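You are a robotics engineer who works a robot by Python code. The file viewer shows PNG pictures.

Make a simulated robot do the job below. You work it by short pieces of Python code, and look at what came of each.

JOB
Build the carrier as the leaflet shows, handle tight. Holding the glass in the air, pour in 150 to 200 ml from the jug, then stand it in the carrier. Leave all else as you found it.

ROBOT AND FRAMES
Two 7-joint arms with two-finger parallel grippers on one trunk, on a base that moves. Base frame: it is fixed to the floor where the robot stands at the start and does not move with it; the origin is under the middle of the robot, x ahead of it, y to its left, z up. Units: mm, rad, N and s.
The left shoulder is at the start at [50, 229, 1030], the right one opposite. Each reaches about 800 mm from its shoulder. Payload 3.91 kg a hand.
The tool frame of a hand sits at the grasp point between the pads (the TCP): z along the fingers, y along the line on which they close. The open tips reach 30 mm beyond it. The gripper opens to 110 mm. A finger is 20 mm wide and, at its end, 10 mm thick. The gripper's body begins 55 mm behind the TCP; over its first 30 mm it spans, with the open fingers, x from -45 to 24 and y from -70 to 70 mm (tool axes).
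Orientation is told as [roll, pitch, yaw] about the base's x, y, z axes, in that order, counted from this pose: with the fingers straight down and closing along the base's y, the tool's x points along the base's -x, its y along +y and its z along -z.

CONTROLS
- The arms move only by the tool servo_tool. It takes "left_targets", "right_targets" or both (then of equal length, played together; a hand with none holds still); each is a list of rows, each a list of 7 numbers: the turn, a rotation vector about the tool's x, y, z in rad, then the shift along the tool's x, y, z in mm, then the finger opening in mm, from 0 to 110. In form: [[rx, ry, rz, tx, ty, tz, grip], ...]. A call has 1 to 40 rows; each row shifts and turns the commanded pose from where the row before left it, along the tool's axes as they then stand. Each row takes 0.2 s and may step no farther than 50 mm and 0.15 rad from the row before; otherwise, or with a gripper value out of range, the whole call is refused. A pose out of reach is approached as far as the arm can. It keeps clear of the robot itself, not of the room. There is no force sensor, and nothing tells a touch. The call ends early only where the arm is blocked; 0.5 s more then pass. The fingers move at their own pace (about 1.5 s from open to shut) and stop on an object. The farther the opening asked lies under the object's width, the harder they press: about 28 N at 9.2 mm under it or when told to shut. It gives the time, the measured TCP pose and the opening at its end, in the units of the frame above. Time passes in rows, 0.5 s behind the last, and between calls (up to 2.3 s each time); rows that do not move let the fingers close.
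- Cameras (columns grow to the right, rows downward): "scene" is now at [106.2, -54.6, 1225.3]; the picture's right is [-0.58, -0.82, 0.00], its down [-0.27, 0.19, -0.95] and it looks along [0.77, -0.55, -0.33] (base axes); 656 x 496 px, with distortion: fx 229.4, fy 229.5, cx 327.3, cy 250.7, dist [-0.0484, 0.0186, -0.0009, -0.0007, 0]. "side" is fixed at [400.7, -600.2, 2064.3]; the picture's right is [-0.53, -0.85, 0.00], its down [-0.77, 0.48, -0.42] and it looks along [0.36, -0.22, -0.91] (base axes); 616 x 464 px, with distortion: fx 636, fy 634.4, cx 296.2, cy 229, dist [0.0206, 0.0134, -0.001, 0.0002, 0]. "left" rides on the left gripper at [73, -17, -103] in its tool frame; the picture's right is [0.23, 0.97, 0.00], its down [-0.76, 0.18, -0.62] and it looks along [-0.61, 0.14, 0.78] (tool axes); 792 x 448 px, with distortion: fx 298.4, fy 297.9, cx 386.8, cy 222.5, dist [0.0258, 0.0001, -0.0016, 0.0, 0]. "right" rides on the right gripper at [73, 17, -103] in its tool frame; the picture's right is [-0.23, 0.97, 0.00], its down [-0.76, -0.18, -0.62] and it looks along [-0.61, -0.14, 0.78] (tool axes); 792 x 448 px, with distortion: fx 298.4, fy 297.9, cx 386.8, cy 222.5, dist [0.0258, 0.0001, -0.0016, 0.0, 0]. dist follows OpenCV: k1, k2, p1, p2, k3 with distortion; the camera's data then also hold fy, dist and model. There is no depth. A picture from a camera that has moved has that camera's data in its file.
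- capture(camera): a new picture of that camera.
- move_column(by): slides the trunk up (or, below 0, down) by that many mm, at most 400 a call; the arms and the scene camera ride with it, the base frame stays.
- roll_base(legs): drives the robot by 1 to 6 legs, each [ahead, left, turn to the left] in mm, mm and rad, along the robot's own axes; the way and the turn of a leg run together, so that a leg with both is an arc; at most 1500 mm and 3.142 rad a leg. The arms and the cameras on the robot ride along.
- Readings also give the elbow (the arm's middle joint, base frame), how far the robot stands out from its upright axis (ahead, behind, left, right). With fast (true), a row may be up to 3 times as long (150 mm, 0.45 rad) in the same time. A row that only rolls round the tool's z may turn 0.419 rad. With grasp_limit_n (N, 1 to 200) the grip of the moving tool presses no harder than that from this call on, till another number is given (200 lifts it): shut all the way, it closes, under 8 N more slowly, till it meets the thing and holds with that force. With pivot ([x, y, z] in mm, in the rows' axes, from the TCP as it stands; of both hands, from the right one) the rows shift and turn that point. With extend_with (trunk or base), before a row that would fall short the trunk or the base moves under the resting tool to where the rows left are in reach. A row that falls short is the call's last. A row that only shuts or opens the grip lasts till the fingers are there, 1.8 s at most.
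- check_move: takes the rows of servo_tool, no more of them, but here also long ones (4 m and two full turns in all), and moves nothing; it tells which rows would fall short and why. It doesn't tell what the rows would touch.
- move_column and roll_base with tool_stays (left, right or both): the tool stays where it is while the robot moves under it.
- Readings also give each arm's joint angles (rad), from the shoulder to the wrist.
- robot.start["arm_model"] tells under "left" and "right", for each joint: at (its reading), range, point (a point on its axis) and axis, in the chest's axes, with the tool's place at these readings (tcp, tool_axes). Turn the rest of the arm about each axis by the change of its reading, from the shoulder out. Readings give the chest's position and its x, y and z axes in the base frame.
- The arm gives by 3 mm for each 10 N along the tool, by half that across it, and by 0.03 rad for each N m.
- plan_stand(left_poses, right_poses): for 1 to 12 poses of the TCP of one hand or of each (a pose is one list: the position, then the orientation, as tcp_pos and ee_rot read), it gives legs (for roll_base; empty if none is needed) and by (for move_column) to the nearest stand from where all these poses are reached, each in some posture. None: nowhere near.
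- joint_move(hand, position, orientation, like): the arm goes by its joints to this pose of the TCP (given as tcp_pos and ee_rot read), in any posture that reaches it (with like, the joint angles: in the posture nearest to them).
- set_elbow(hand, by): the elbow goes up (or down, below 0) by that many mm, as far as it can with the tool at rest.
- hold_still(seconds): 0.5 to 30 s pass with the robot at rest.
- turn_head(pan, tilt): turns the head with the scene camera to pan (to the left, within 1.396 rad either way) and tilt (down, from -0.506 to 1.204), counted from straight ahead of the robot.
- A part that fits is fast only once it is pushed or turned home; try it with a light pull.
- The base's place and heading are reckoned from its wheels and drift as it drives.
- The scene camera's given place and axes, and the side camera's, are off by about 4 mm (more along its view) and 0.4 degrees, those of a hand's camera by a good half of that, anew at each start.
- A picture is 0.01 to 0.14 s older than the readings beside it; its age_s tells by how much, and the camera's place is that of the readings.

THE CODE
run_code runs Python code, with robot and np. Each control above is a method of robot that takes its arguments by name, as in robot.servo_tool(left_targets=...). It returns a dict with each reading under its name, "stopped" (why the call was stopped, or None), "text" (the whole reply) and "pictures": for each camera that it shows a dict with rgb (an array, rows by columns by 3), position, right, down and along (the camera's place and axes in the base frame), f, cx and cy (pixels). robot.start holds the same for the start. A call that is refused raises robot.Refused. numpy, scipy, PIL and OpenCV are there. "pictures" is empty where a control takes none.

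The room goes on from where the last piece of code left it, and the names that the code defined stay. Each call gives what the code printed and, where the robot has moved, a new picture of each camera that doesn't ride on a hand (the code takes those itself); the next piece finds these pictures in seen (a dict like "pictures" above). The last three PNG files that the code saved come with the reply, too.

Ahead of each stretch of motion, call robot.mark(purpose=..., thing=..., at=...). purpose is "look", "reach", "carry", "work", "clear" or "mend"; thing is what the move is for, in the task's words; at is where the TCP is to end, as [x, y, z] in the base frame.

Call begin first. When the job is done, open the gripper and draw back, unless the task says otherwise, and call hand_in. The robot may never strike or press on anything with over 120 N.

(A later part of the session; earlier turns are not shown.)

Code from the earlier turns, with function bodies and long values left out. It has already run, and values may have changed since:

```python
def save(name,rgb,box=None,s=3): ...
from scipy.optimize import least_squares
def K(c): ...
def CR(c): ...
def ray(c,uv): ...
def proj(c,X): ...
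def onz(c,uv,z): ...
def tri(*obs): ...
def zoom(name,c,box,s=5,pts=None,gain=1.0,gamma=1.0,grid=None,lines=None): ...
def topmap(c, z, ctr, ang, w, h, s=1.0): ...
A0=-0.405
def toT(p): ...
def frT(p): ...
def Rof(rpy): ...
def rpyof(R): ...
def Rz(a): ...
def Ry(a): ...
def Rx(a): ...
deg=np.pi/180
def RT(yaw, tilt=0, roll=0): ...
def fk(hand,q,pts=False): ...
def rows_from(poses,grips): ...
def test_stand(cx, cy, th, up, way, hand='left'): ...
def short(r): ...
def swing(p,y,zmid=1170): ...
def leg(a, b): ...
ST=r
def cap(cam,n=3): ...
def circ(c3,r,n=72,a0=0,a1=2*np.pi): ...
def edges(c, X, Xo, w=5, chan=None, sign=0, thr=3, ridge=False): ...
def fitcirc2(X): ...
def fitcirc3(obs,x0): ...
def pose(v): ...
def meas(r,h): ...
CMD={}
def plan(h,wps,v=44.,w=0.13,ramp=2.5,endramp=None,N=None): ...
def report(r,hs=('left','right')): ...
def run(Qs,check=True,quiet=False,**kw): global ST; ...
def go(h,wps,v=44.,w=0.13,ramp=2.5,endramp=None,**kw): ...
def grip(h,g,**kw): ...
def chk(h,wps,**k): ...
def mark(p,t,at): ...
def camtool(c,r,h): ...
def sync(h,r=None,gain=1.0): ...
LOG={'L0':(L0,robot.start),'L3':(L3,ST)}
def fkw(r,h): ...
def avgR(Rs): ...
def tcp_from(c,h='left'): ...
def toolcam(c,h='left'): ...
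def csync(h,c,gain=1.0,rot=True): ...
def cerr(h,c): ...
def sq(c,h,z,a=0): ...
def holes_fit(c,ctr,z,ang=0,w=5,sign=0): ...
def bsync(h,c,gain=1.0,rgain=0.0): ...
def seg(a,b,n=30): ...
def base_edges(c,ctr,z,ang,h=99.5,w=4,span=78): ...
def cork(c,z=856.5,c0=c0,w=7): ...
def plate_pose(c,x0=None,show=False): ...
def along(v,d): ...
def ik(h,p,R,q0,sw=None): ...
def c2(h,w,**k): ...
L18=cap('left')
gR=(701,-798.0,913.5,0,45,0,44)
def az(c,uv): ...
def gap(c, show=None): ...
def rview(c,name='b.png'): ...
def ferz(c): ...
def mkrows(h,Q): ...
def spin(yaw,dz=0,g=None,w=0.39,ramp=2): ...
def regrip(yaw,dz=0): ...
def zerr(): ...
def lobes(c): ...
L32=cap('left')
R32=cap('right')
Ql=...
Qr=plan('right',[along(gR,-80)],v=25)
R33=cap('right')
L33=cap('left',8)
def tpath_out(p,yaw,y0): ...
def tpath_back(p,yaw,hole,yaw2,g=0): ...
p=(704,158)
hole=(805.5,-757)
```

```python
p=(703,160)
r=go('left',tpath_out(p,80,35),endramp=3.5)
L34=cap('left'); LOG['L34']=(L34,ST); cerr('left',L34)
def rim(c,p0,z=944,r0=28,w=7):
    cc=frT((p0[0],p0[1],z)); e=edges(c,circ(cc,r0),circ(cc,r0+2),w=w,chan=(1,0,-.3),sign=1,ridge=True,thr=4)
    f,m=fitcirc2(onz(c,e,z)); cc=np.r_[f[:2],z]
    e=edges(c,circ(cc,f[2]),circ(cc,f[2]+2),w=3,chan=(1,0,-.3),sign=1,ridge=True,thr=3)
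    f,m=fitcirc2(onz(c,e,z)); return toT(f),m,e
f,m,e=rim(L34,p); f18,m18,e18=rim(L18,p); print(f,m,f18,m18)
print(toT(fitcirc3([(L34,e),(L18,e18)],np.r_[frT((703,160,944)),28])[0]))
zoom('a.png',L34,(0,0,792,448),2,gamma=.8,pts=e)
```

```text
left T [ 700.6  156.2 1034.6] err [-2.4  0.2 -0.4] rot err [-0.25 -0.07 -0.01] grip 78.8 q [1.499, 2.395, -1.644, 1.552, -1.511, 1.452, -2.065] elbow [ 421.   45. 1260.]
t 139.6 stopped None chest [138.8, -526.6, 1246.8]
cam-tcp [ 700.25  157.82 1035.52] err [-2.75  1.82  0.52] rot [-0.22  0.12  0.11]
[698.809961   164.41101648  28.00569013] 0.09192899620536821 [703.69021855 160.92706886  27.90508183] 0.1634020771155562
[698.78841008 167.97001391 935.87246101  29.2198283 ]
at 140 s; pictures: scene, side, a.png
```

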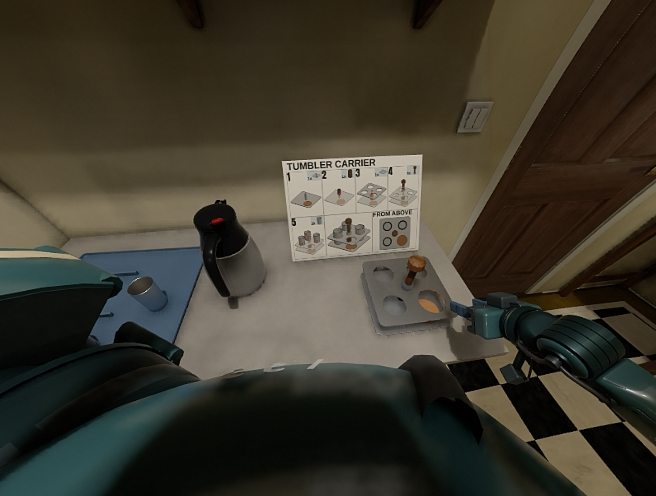

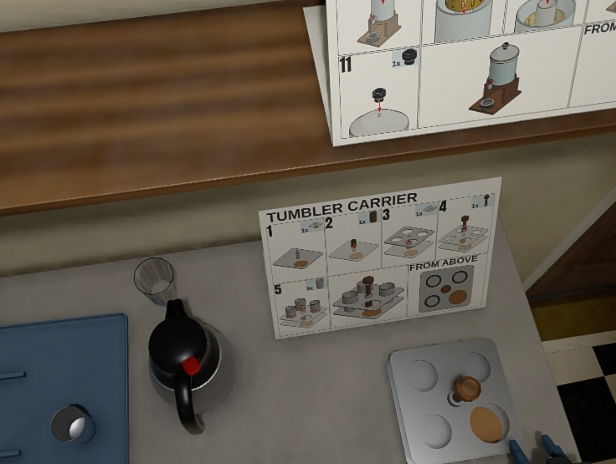

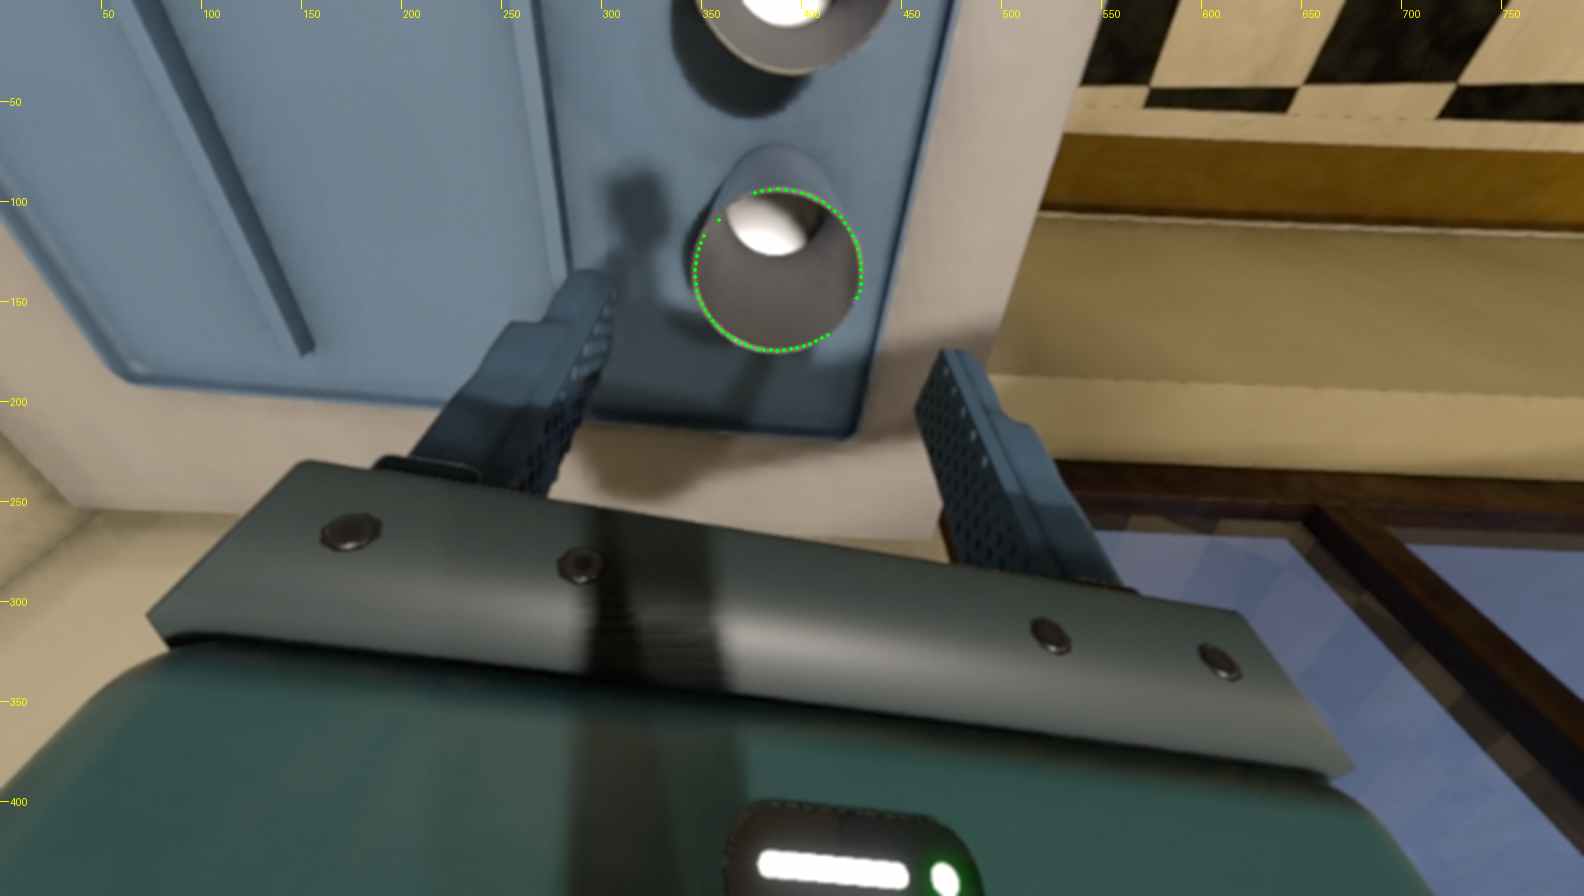

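```python
bsync('left',L34,0.8,0)
p=(699.3,165.7)
Q=plan('left',[(p[0],p[1],990,80,0,0,76),(p[0],p[1],946,80,0,0,72)],v=28,endramp=3)
Q=np.vstack([Q,np.r_[Q[-1][:6],42]])
r=run({'left':Q})
L35=cap('left'); LOG['L35']=(L35,ST); cerr('left',L35)
def inhand(c,zr=7,name='a.png'):
    t=toolcam(c); e=edges(t,circ((0,0,zr),28.3),circ((0,0,zr),30),w=7,chan=(1,0,-.3),sign=1,ridge=True,thr=4)
    for z in (zr-3,zr,zr+3): print(z,np.round(fitcirc2(onz(t,e,z))[0],2))
    zoom(name,c,(230,40,550,290),4.5,gamma=.8,pts=np.vstack([e,proj(t,circ((0,0,90),23.5,36))]))
    return e
e=inhand(L35)
```

```text
left T [698.3 164.4 946.7] err [-1.  -1.3  0.7] rot err [ 0.11 -0.02  0.04] grip 56.1 q [1.662, 2.342, -1.943, 1.447, -1.6, 1.258, -2.094] elbow [ 441.   50. 1230.]
t 141.9 stopped None chest [138.4, -525.8, 1253.6]
cam-tcp [698.7  164.54 946.63] err [-0.6  -1.16  0.63] rot [0.17 0.11 0.  ]
4 [ 1.02  0.19 28.18]
7 [-1.    0.67 28.98]
10 [-3.02  1.16 29.78]
at 142 s; pictures: scene, side, a.png
```

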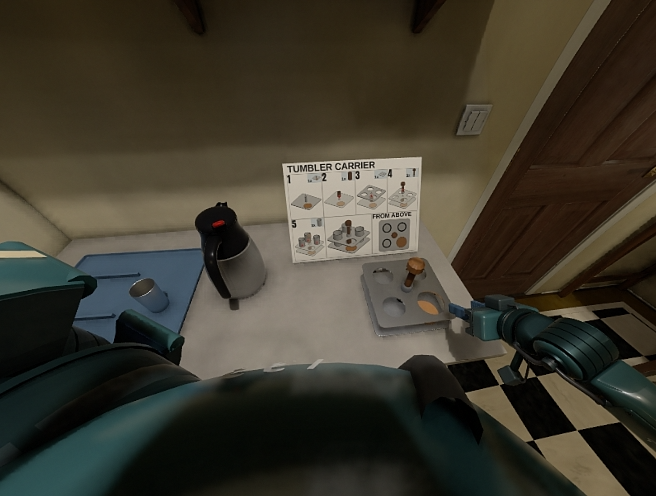

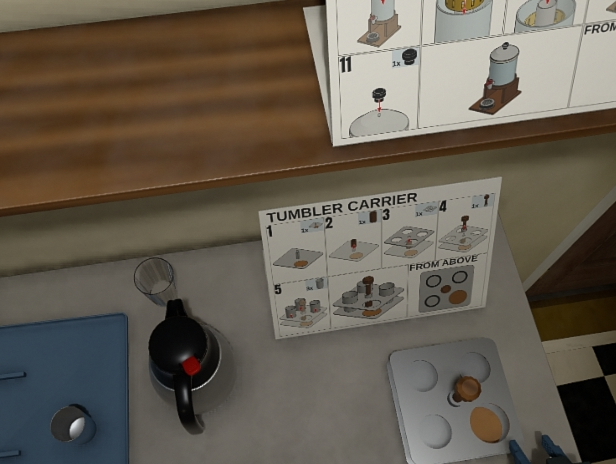

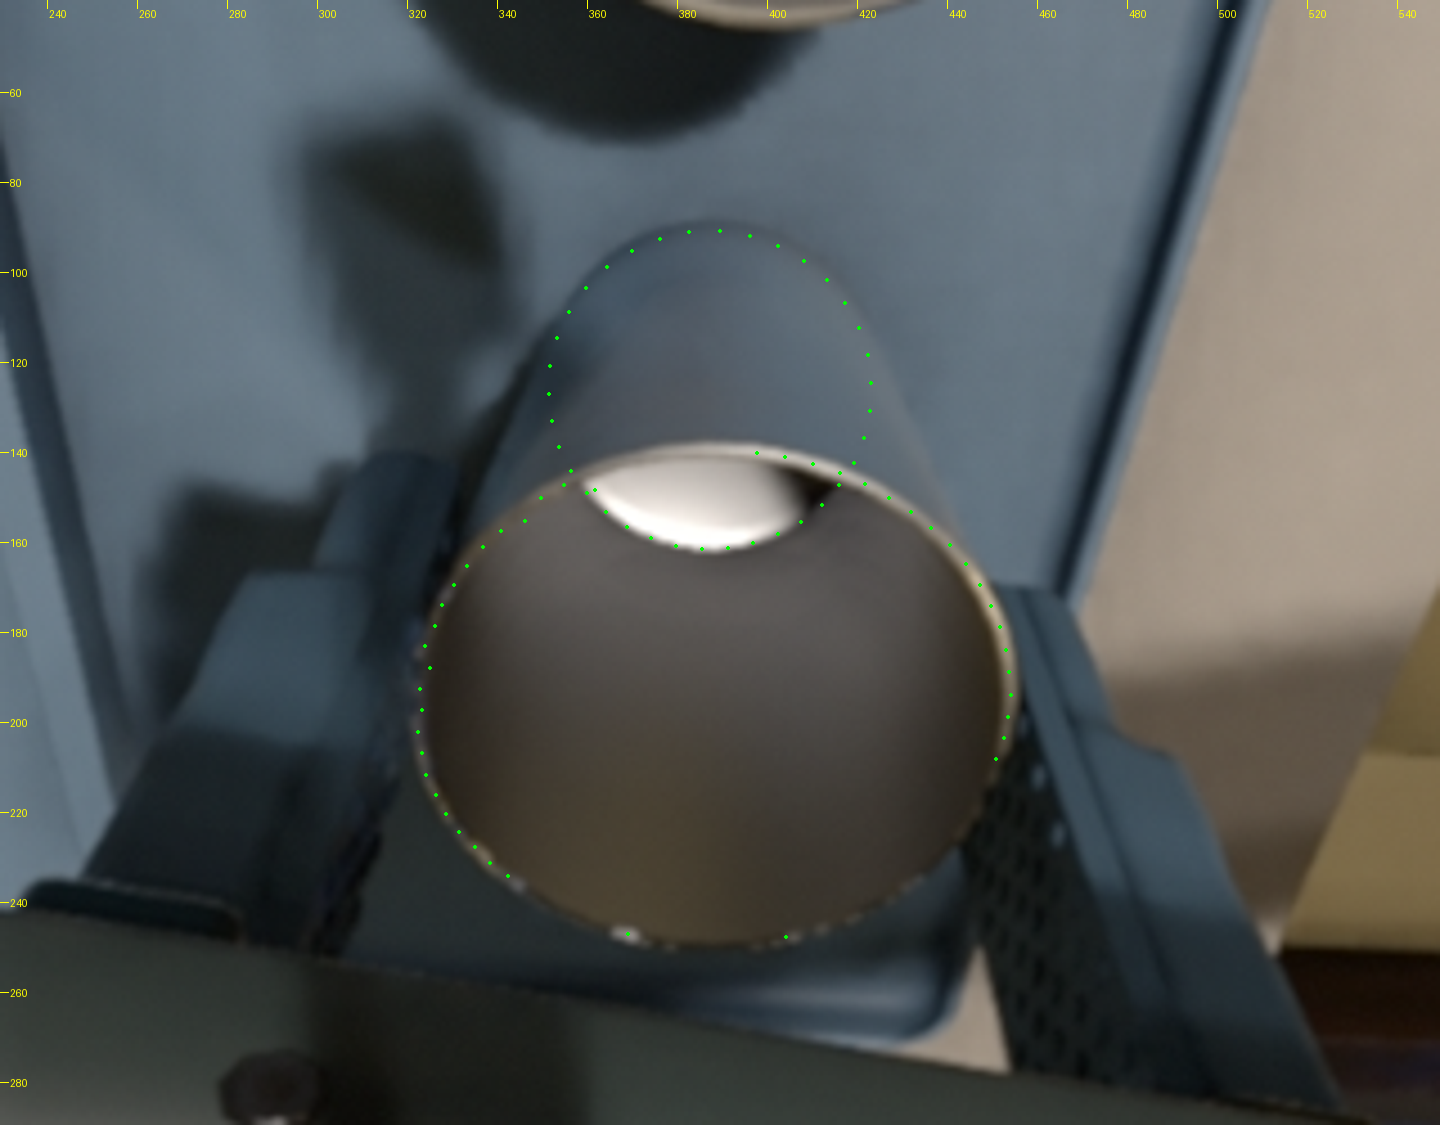

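```python
def tpath_back(p,yaw,hole,yaw2,g=42,side=(0,0)):
    d=yaw2-yaw
    return [(p[0],p[1],1030,yaw,0,0,g),(p[0]+(758-p[0])*.4,p[1]+(-120-p[1])*.35,1110,yaw+d*.1,0,0,g),(760,-130,1178,yaw+d*.28,0,0,g),(764,-260,1197,yaw+d*.45,0,0,g),(764+(hole[0]-764)*.3,-420,1180,yaw+d*.68,0,0,g),(hole[0]+side[0],hole[1]+75+side[1],1130,yaw+d*.95,0,0,g),(hole[0]+side[0]*.3,hole[1]+8,1055,yaw2,0,0,g),(hole[0],hole[1],1012,yaw2,0,0,g)]
hole=(806.3,-757.6)
w=tpath_back(p,80,hole,-20,side=(12,0)); print(c2('left',w+[(hole[0],hole[1],947,-20,0,0,42)]))
mark('carry','first tumbler into the carrier',(hole[0],hole[1],947))
r=go('left',w,endramp=3.5)
L36=cap('left'); LOG['L36']=(L36,ST); R36=cap('right'); cerr('left',L36)
zoom('a.png',L36,(0,0,792,448),2,gamma=.8); zoom('b.png',R36,(330,60,630,260),5,gamma=.8)
```

```text
every row is in reach
left T [ 809.3 -758.7 1011.7] err [ 3.  -1.1 -0.3] rot err [-0.05  0.2   0.12] grip 56.1 q [1.473, -0.18, -1.571, 0.604, -1.637, 1.499, -2.175] elbow [ 715. -474. 1222.]
t 148.1 stopped None chest [139.6, -526.4, 1253.1]
cam-tcp [ 809.52 -757.09 1011.66] err [ 3.22  0.51 -0.34] rot [-0.08  0.12 -0.02]
at 148 s; pictures: scene, side, a.png, b.png
```

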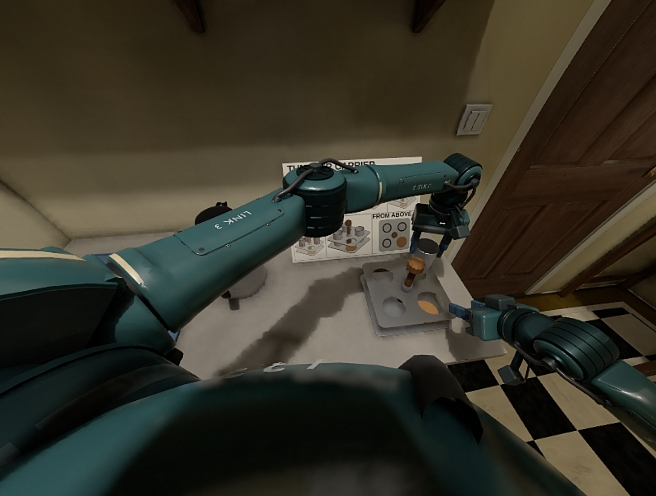

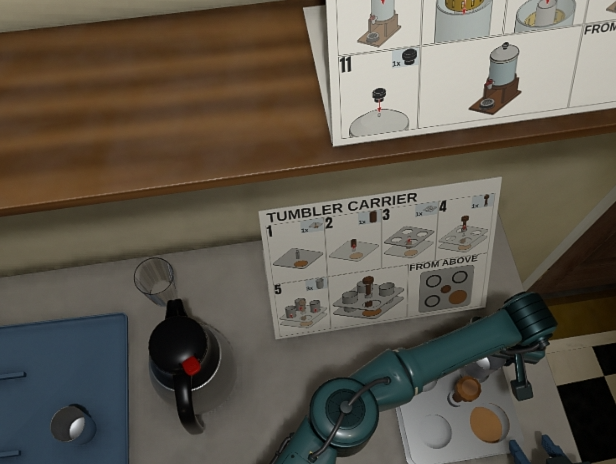

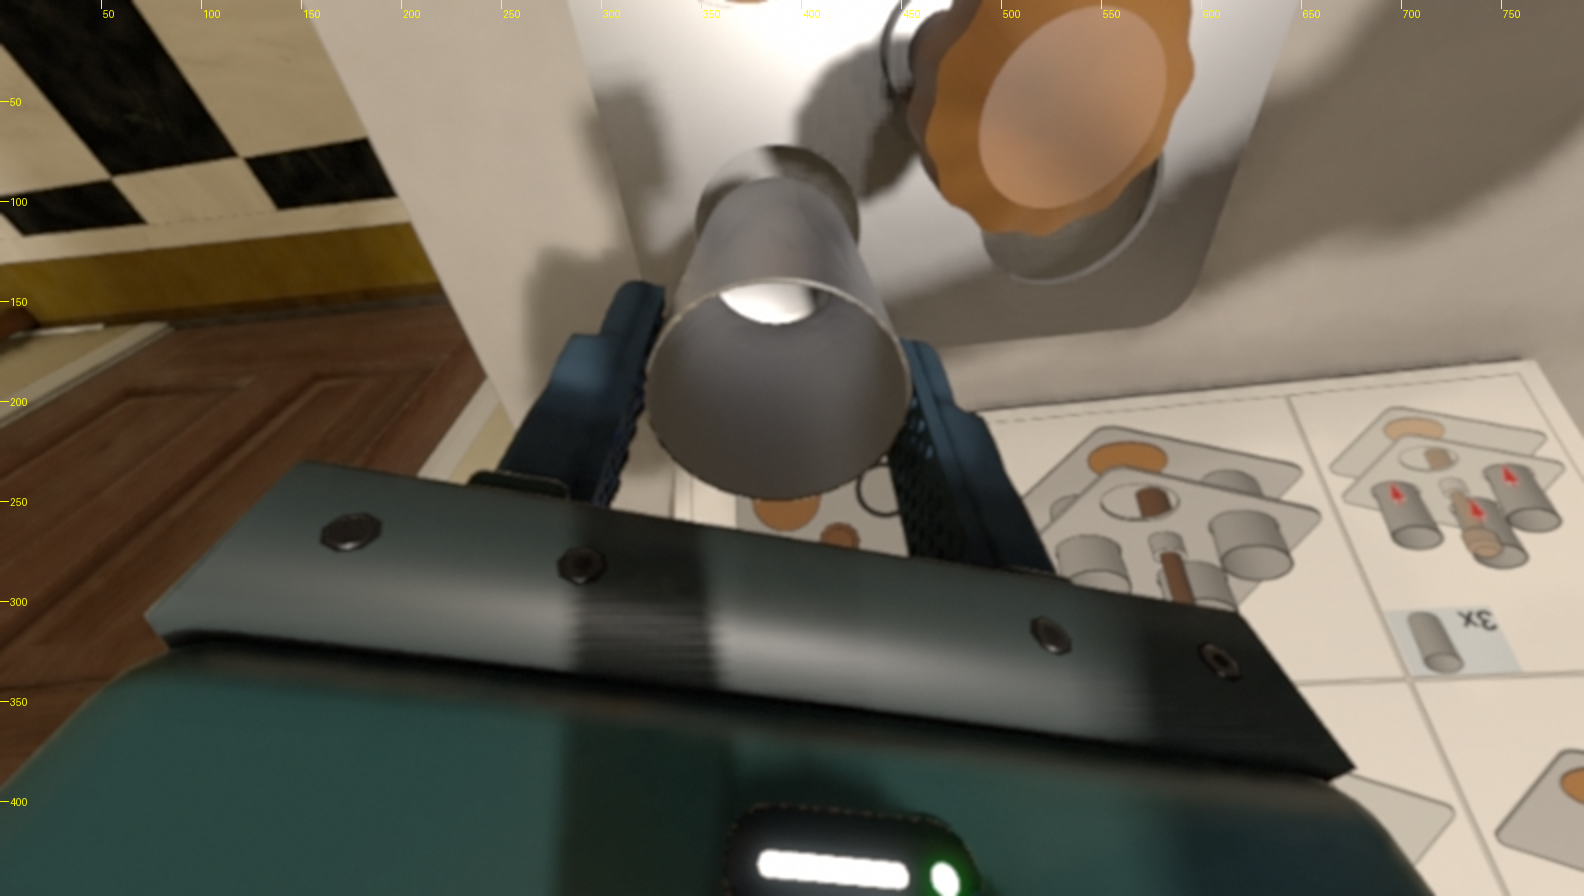

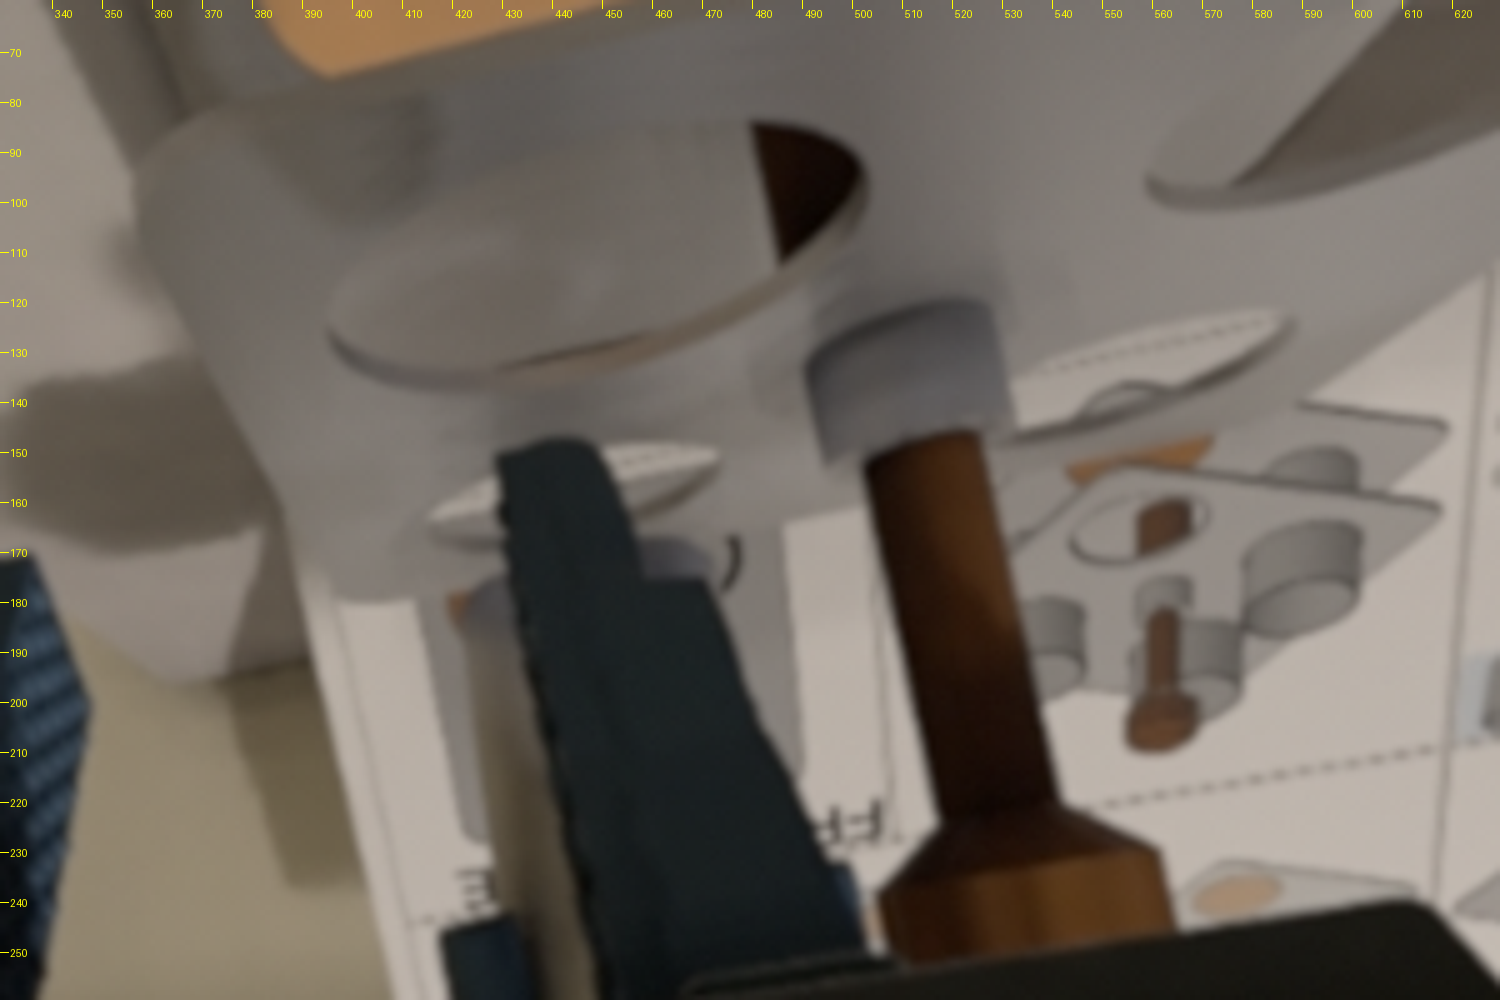

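```python
def hole_off(c,hole,yaw,off=(0.8,0.2),r0=28.5,name='a.png'):
    a=A0+(yaw+180+13)*deg; cc=frT((hole[0],hole[1],906.3))
    e=edges(c,circ(cc,r0,50,a-1.6,a+1.6),circ(cc,r0+2,50,a-1.6,a+1.6),w=6,thr=2.5)
    X=toT(onz(c,e,906.3)); f=least_squares(lambda q:np.hypot(X[:,0]-q[0],X[:,1]-q[1])-r0,hole,loss='cauchy',f_scale=.25)
    p,R=tcp_from(c); b=toT(p+R@np.array([off[0],off[1],60])); print('hole',f.x.round(2),np.median(abs(f.fun)).round(2),len(e),'axis',b.round(2))
    zoom(name,c,(300,40,480,260),5,gamma=.8,pts=np.vstack([e,proj(c,circ(frT(np.r_[f.x,906.3]),r0,24))]))
    return f.x-b[:2]
d=hole_off(L36,hole,-20); print(d)
```

```text
hole [ 807.19 -756.3 ] 0.07 50 axis [ 808.72 -756.71  951.66]
[-1.52608792  0.41183524]
at 148 s; pictures: a.png
```

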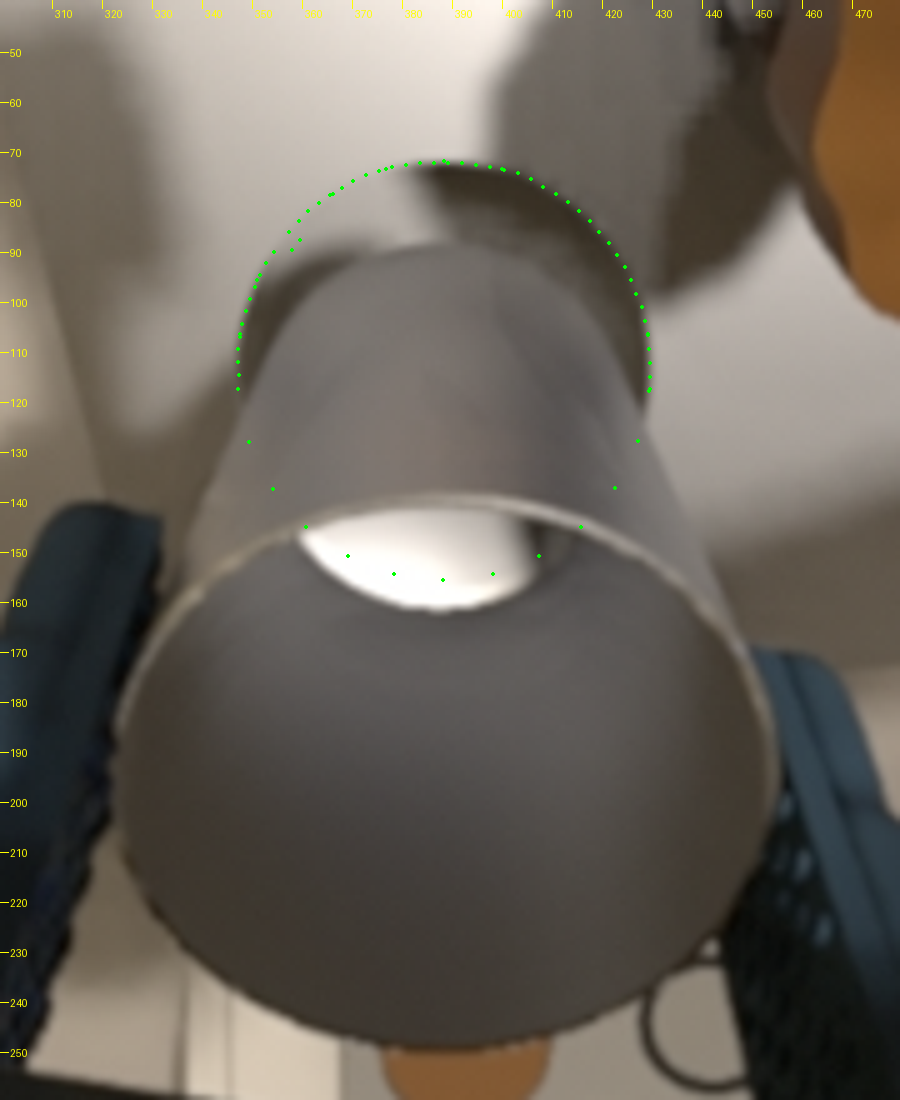

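```python
hx,hy=CMD['left'][:2]+d
r=go('left',[(hx,hy,995,-20,0,0,42),(hx,hy,946.3,-20,0,0,42)],v=16,ramp=1.5,endramp=3)
L37=cap('left'); cerr('left',L37); e=inhand(L37,4)
```

```text
left T [ 806.5 -757.1  947.8] err [1.8 0.1 1.5] rot err [ 0.03 -0.07  0.12] grip 56.1 q [1.365, -0.234, -1.614, 0.489, -1.672, 1.396, -2.224] elbow [ 699. -481. 1188.]
t 149.9 stopped None chest [139.3, -525.9, 1253.2]
cam-tcp [ 806.78 -756.81  947.55] err [2.01 0.38 1.25] rot [ 0.06 -0.12  0.14]
1 [ 1.98 -0.08 28.12]
4 [-0.07  0.41 28.94]
7 [-2.12  0.91 29.76]
at 150 s; pictures: scene, side, a.png
```

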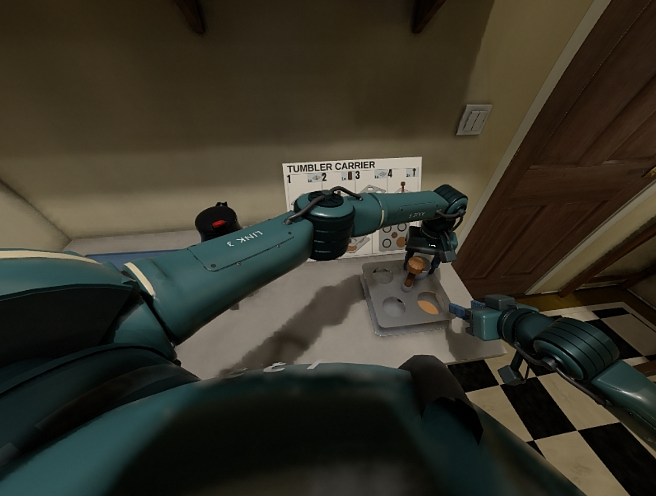

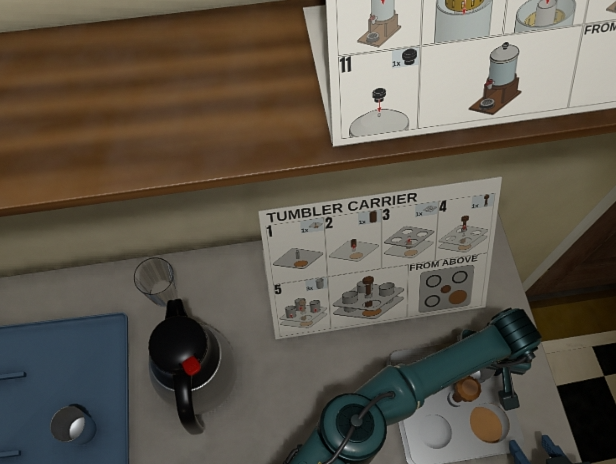

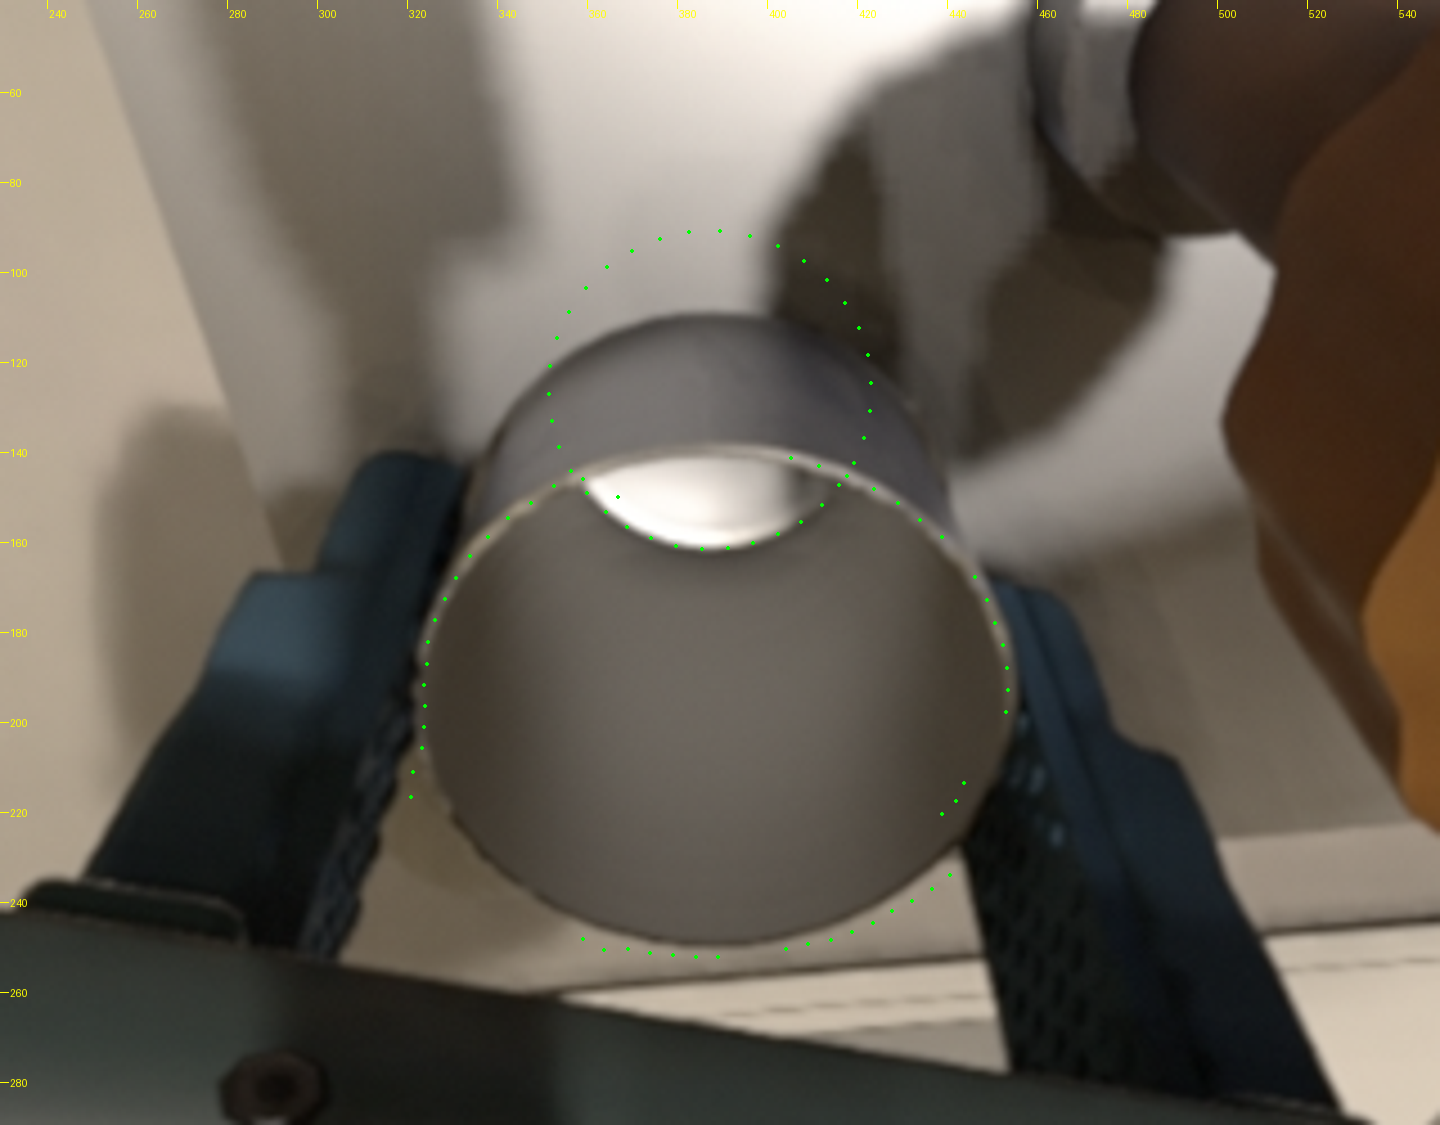

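```python
f,m,e=rim(L34,(702,76),z=942); print(f,m)
def tpath_out2(h0,y0,p,yaw):
    d=yaw-y0
    return [(h0[0],h0[1],1000,y0,0,0,72),(h0[0]-2,h0[1]+12,1068,y0+d*.05,0,0,74),(h0[0]*.6+770*.4,h0[1]+130,1130,y0+d*.22,0,0,76),(775,-420,1160,y0+d*.42,0,0,78),(772,-260,1168,y0+d*.6,0,0,78),(760*.5+p[0]*.5,-110,1135,y0+d*.82,0,0,78),(p[0]+2,p[1]-12,1065,y0+d*.98,0,0,78),(p[0],p[1],1020,yaw,0,0,76)]
mark('clear','first tumbler',(hx,hy,1060))
r=grip('left',72,quiet=True)
p=(701,77); hole=(806,-660)
w=tpath_out2((hx,hy),-20,p,165); print(c2('left',w+[(p[0],p[1],946,165,0,0,72)]+tpath_back(p,165,hole,70)))
mark('reach','second tumbler',(p[0],p[1],946))
r=go('left',w,endramp=3.5)
L38=cap('left'); LOG['L38']=(L38,ST); cerr('left',L38)
f,m,e=rim(L38,p,z=942.5); print(f,m)
zoom('a.png',L38,(0,0,792,448),2,gamma=.8,pts=e)
```

```text
[698.9255894   76.81726628  29.10728835] 0.0960440676509755
every row is in reach
left T [ 701.2   76.7 1020.3] err [ 0.2 -0.3  0.3] rot err [-0.07 -0.04  0.36] grip 76.3 q [1.55, 2.452, -1.702, 1.869, -1.599, 1.428, -0.309] elbow [ 406.   42. 1254.]
t 157.5 stopped None chest [138.0, -527.3, 1252.0]
cam-tcp [ 701.06   78.22 1020.94] err [0.06 1.22 0.94] rot [-0.11  0.11  0.35]
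[700.80811956  77.66671057  28.27784474] 0.41155438934794475
at 157 s; pictures: scene, side, a.png
```

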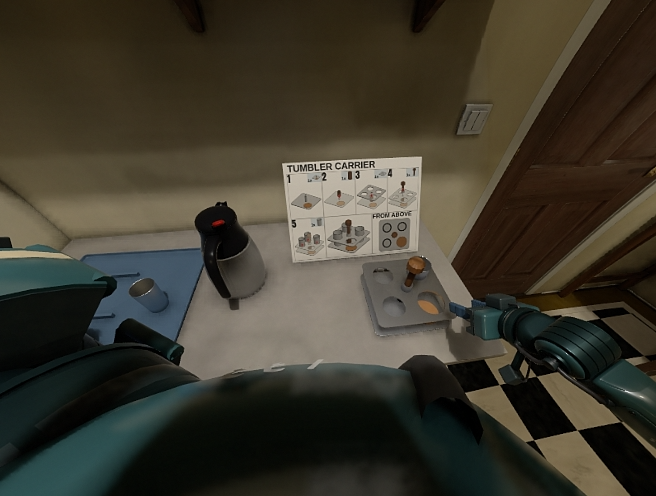

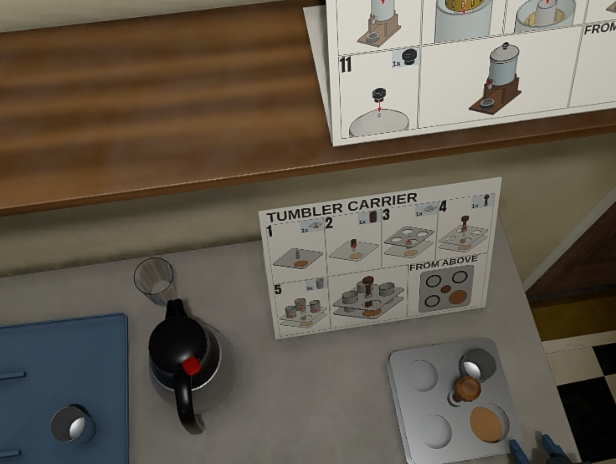

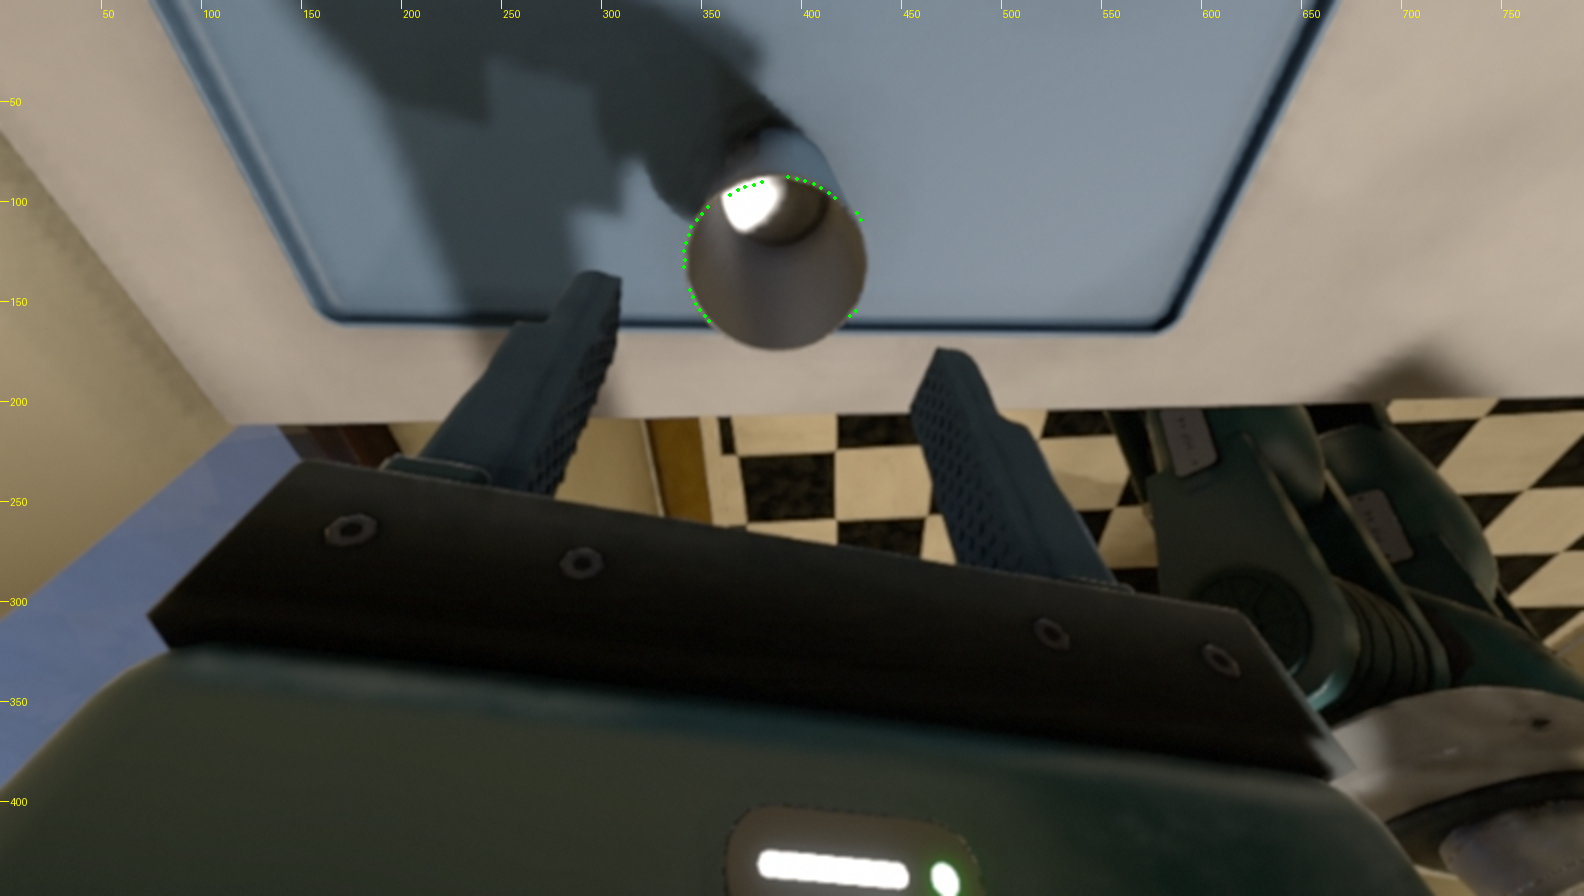

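```python
p=(700.4,76.5)
Q=plan('left',[(p[0],p[1],985,165,0,0,75),(p[0],p[1],946,165,0,0,72)],v=28,endramp=3)
Q=np.vstack([Q,np.r_[Q[-1][:6],42]])
r=run({'left':Q})
L39=cap('left'); cerr('left',L39); e=inhand(L39,4,'b.png')
if abs(r['left_grip_width']-56)<2:
    hole=(805,-659.5)
    w=tpath_back(p,165,hole,70,side=(5,10))
    mark('carry','second tumbler into the carrier',(hole[0],hole[1],947))
    r=go('left',w,endramp=3.5)
    L40=cap('left'); LOG['L40']=(L40,ST); cerr('left',L40)
    d=hole_off(L40,(806.5,-659),70,off=(0.3,0.2)); print(d)
```

```text
left T [701.3  76.5 947.1] err [0.9 0.  1.1] rot err [-0.13 -0.26  0.24] grip 57.2 q [1.616, 2.41, -1.937, 1.81, -1.686, 1.25, -0.304] elbow [ 418.   44. 1233.]
t 159.6 stopped None chest [138.4, -526.1, 1249.6]
cam-tcp [702.74  76.76 946.99] err [2.34 0.26 0.99] rot [-0.12 -0.15  0.27]
1 [ 0.45 -0.68 28.22]
4 [-1.64 -0.21 29.05]
7 [-3.73  0.27 29.87]
left T [ 806.8 -659.5 1011.7] err [ 1.8  0.  -0.3] rot err [-0.14  0.11 -0.16] grip 57.2 q [1.461, 0.257, -1.546, 1.292, -1.67, 1.536, -0.354] elbow [ 784. -359. 1216.]
t 165.2 stopped None chest [138.7, -527.9, 1246.2]
cam-tcp [ 806.29 -660.12 1011.3 ] err [ 1.29 -0.62 -0.7 ] rot [-0.14  0.1   0.1 ]
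hole [ 807.36 -661.64] 0.17 43 axis [ 805.9  -660.49  951.3 ]
[ 1.45607031 -1.15363327]
at 165 s; pictures: scene, side, b.png, a.png
```

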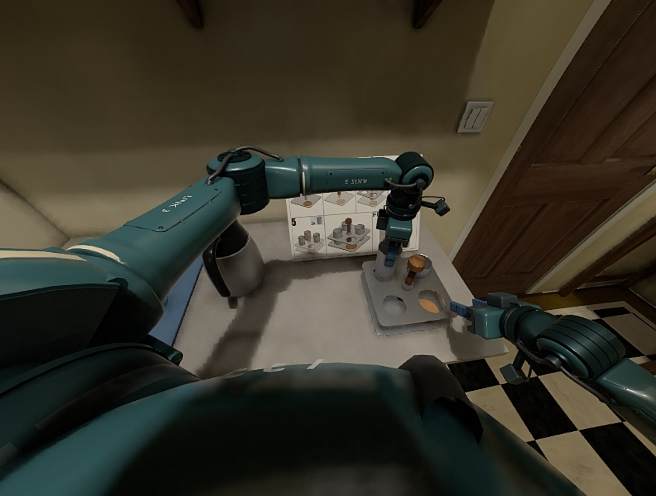

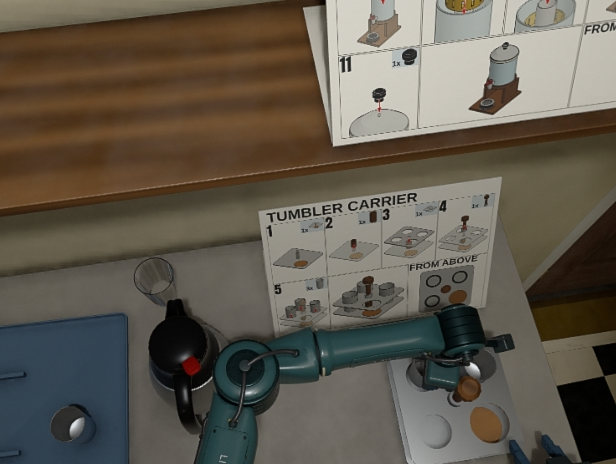

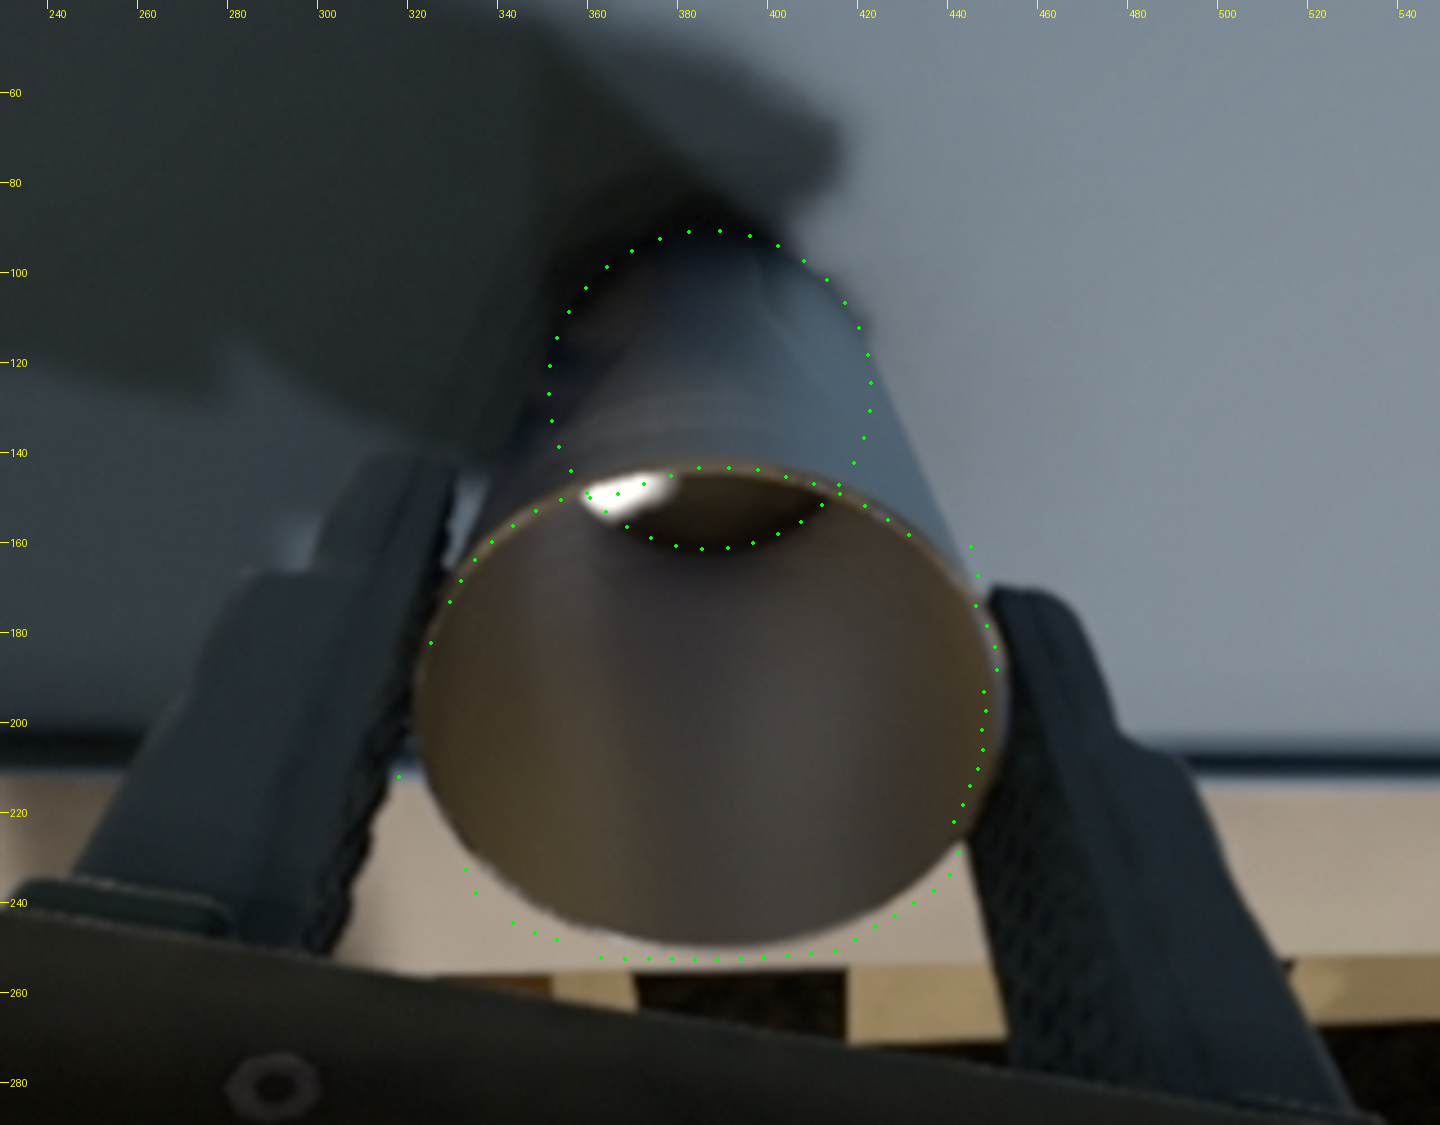

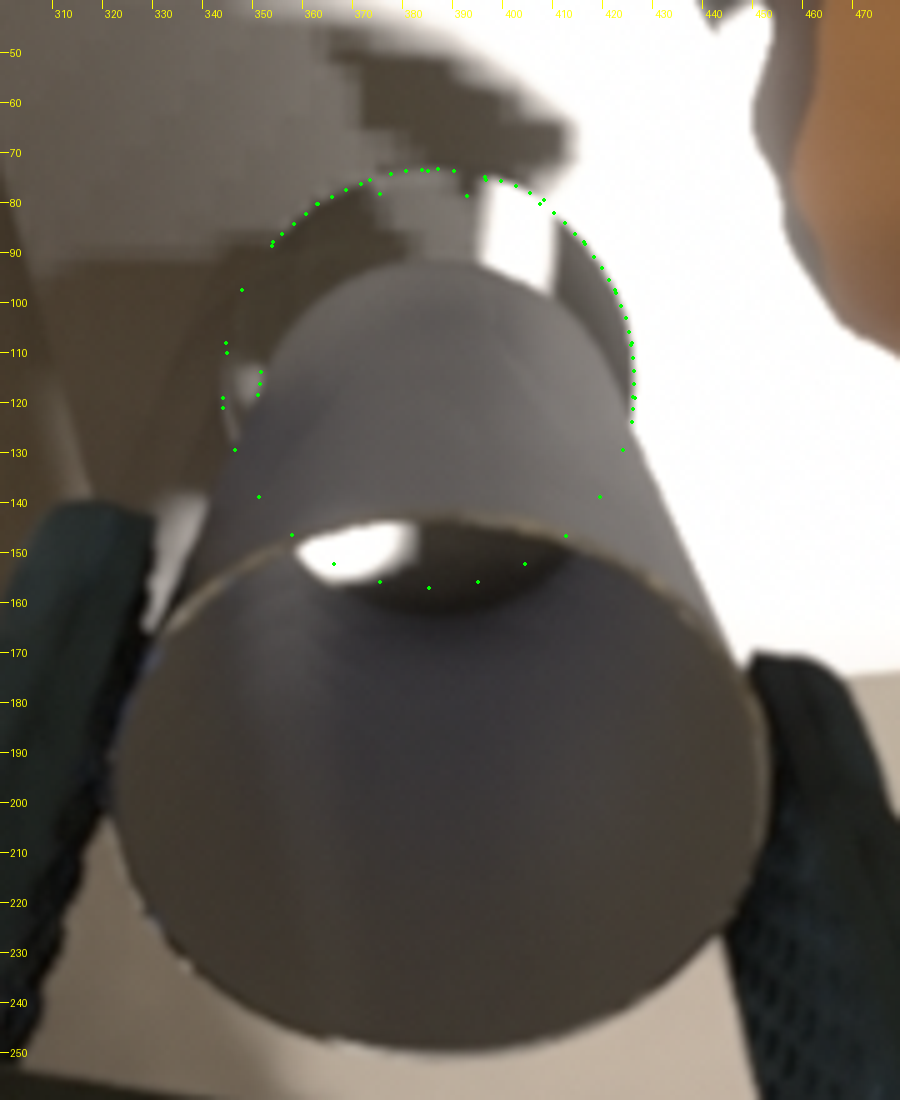

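```python
hx,hy=CMD['left'][:2]+np.array([1.05,-2.1])
r=go('left',[(hx,hy,995,70,0,0,42),(hx,hy,947,70,0,0,42)],v=16,ramp=1.5,endramp=3)
L41=cap('left'); cerr('left',L41); e=inhand(L41,4,'b.png')
if r['stopped'] is None and r['left_tcp_pos'][2]<950:
    mark('clear','second tumbler',(hx,hy,1060))
    r=grip('left',72,quiet=True)
    p=(818,-40); hole=(708.5,-660)
    w=tpath_out2((hx,hy),70,p,250); w[5]=(795,-130,1135,w[5][3],0,0,78)
    print(c2('left',w+[(p[0],p[1],946,250,0,0,72)]+tpath_back(p,250,hole,160)))
    mark('reach','third tumbler',(p[0],p[1],946))
    r=go('left',w,endramp=3.5)
    L42=cap('left'); LOG['L42']=(L42,ST); cerr('left',L42)
    f,m,e=rim(L42,p,z=942.5); print(f,m)
    zoom('a.png',L42,(0,0,792,448),2,gamma=.8,pts=e)
```

```text
left T [ 807.6 -663.6  948.6] err [ 1.5 -2.   1.6] rot err [-0.14  0.11 -0.16] grip 57.2 q [1.363, 0.225, -1.597, 1.218, -1.735, 1.431, -0.384] elbow [ 777. -364. 1181.]
t 166.8 stopped None chest [138.6, -527.8, 1246.3]
cam-tcp [ 808.06 -662.07  948.  ] err [ 2.01 -0.47  1.  ] rot [-0.14  0.14  0.08]
1 [ 0.32  0.13 28.06]
4 [-1.78  0.63 28.87]
7 [-3.88  1.13 29.69]
every row is in reach
left T [ 817.   -40.4 1020.7] err [-1.  -0.4  0.7] rot err [-0.05  0.02 -0.24] grip 76.6 q [1.518, 2.033, -1.653, 1.881, -1.587, 1.44, 1.595] elbow [ 534.   47. 1250.]
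t 174.2 stopped None chest [138.3, -527.0, 1245.0]
cam-tcp [ 816.98  -39.46 1020.92] err [-1.02  0.54  0.92] rot [-0.08  0.09 -0.27]
[815.11965488 -37.24503695  28.22586022] 0.3869106384830392
at 174 s; pictures: scene, side, b.png, a.png
```

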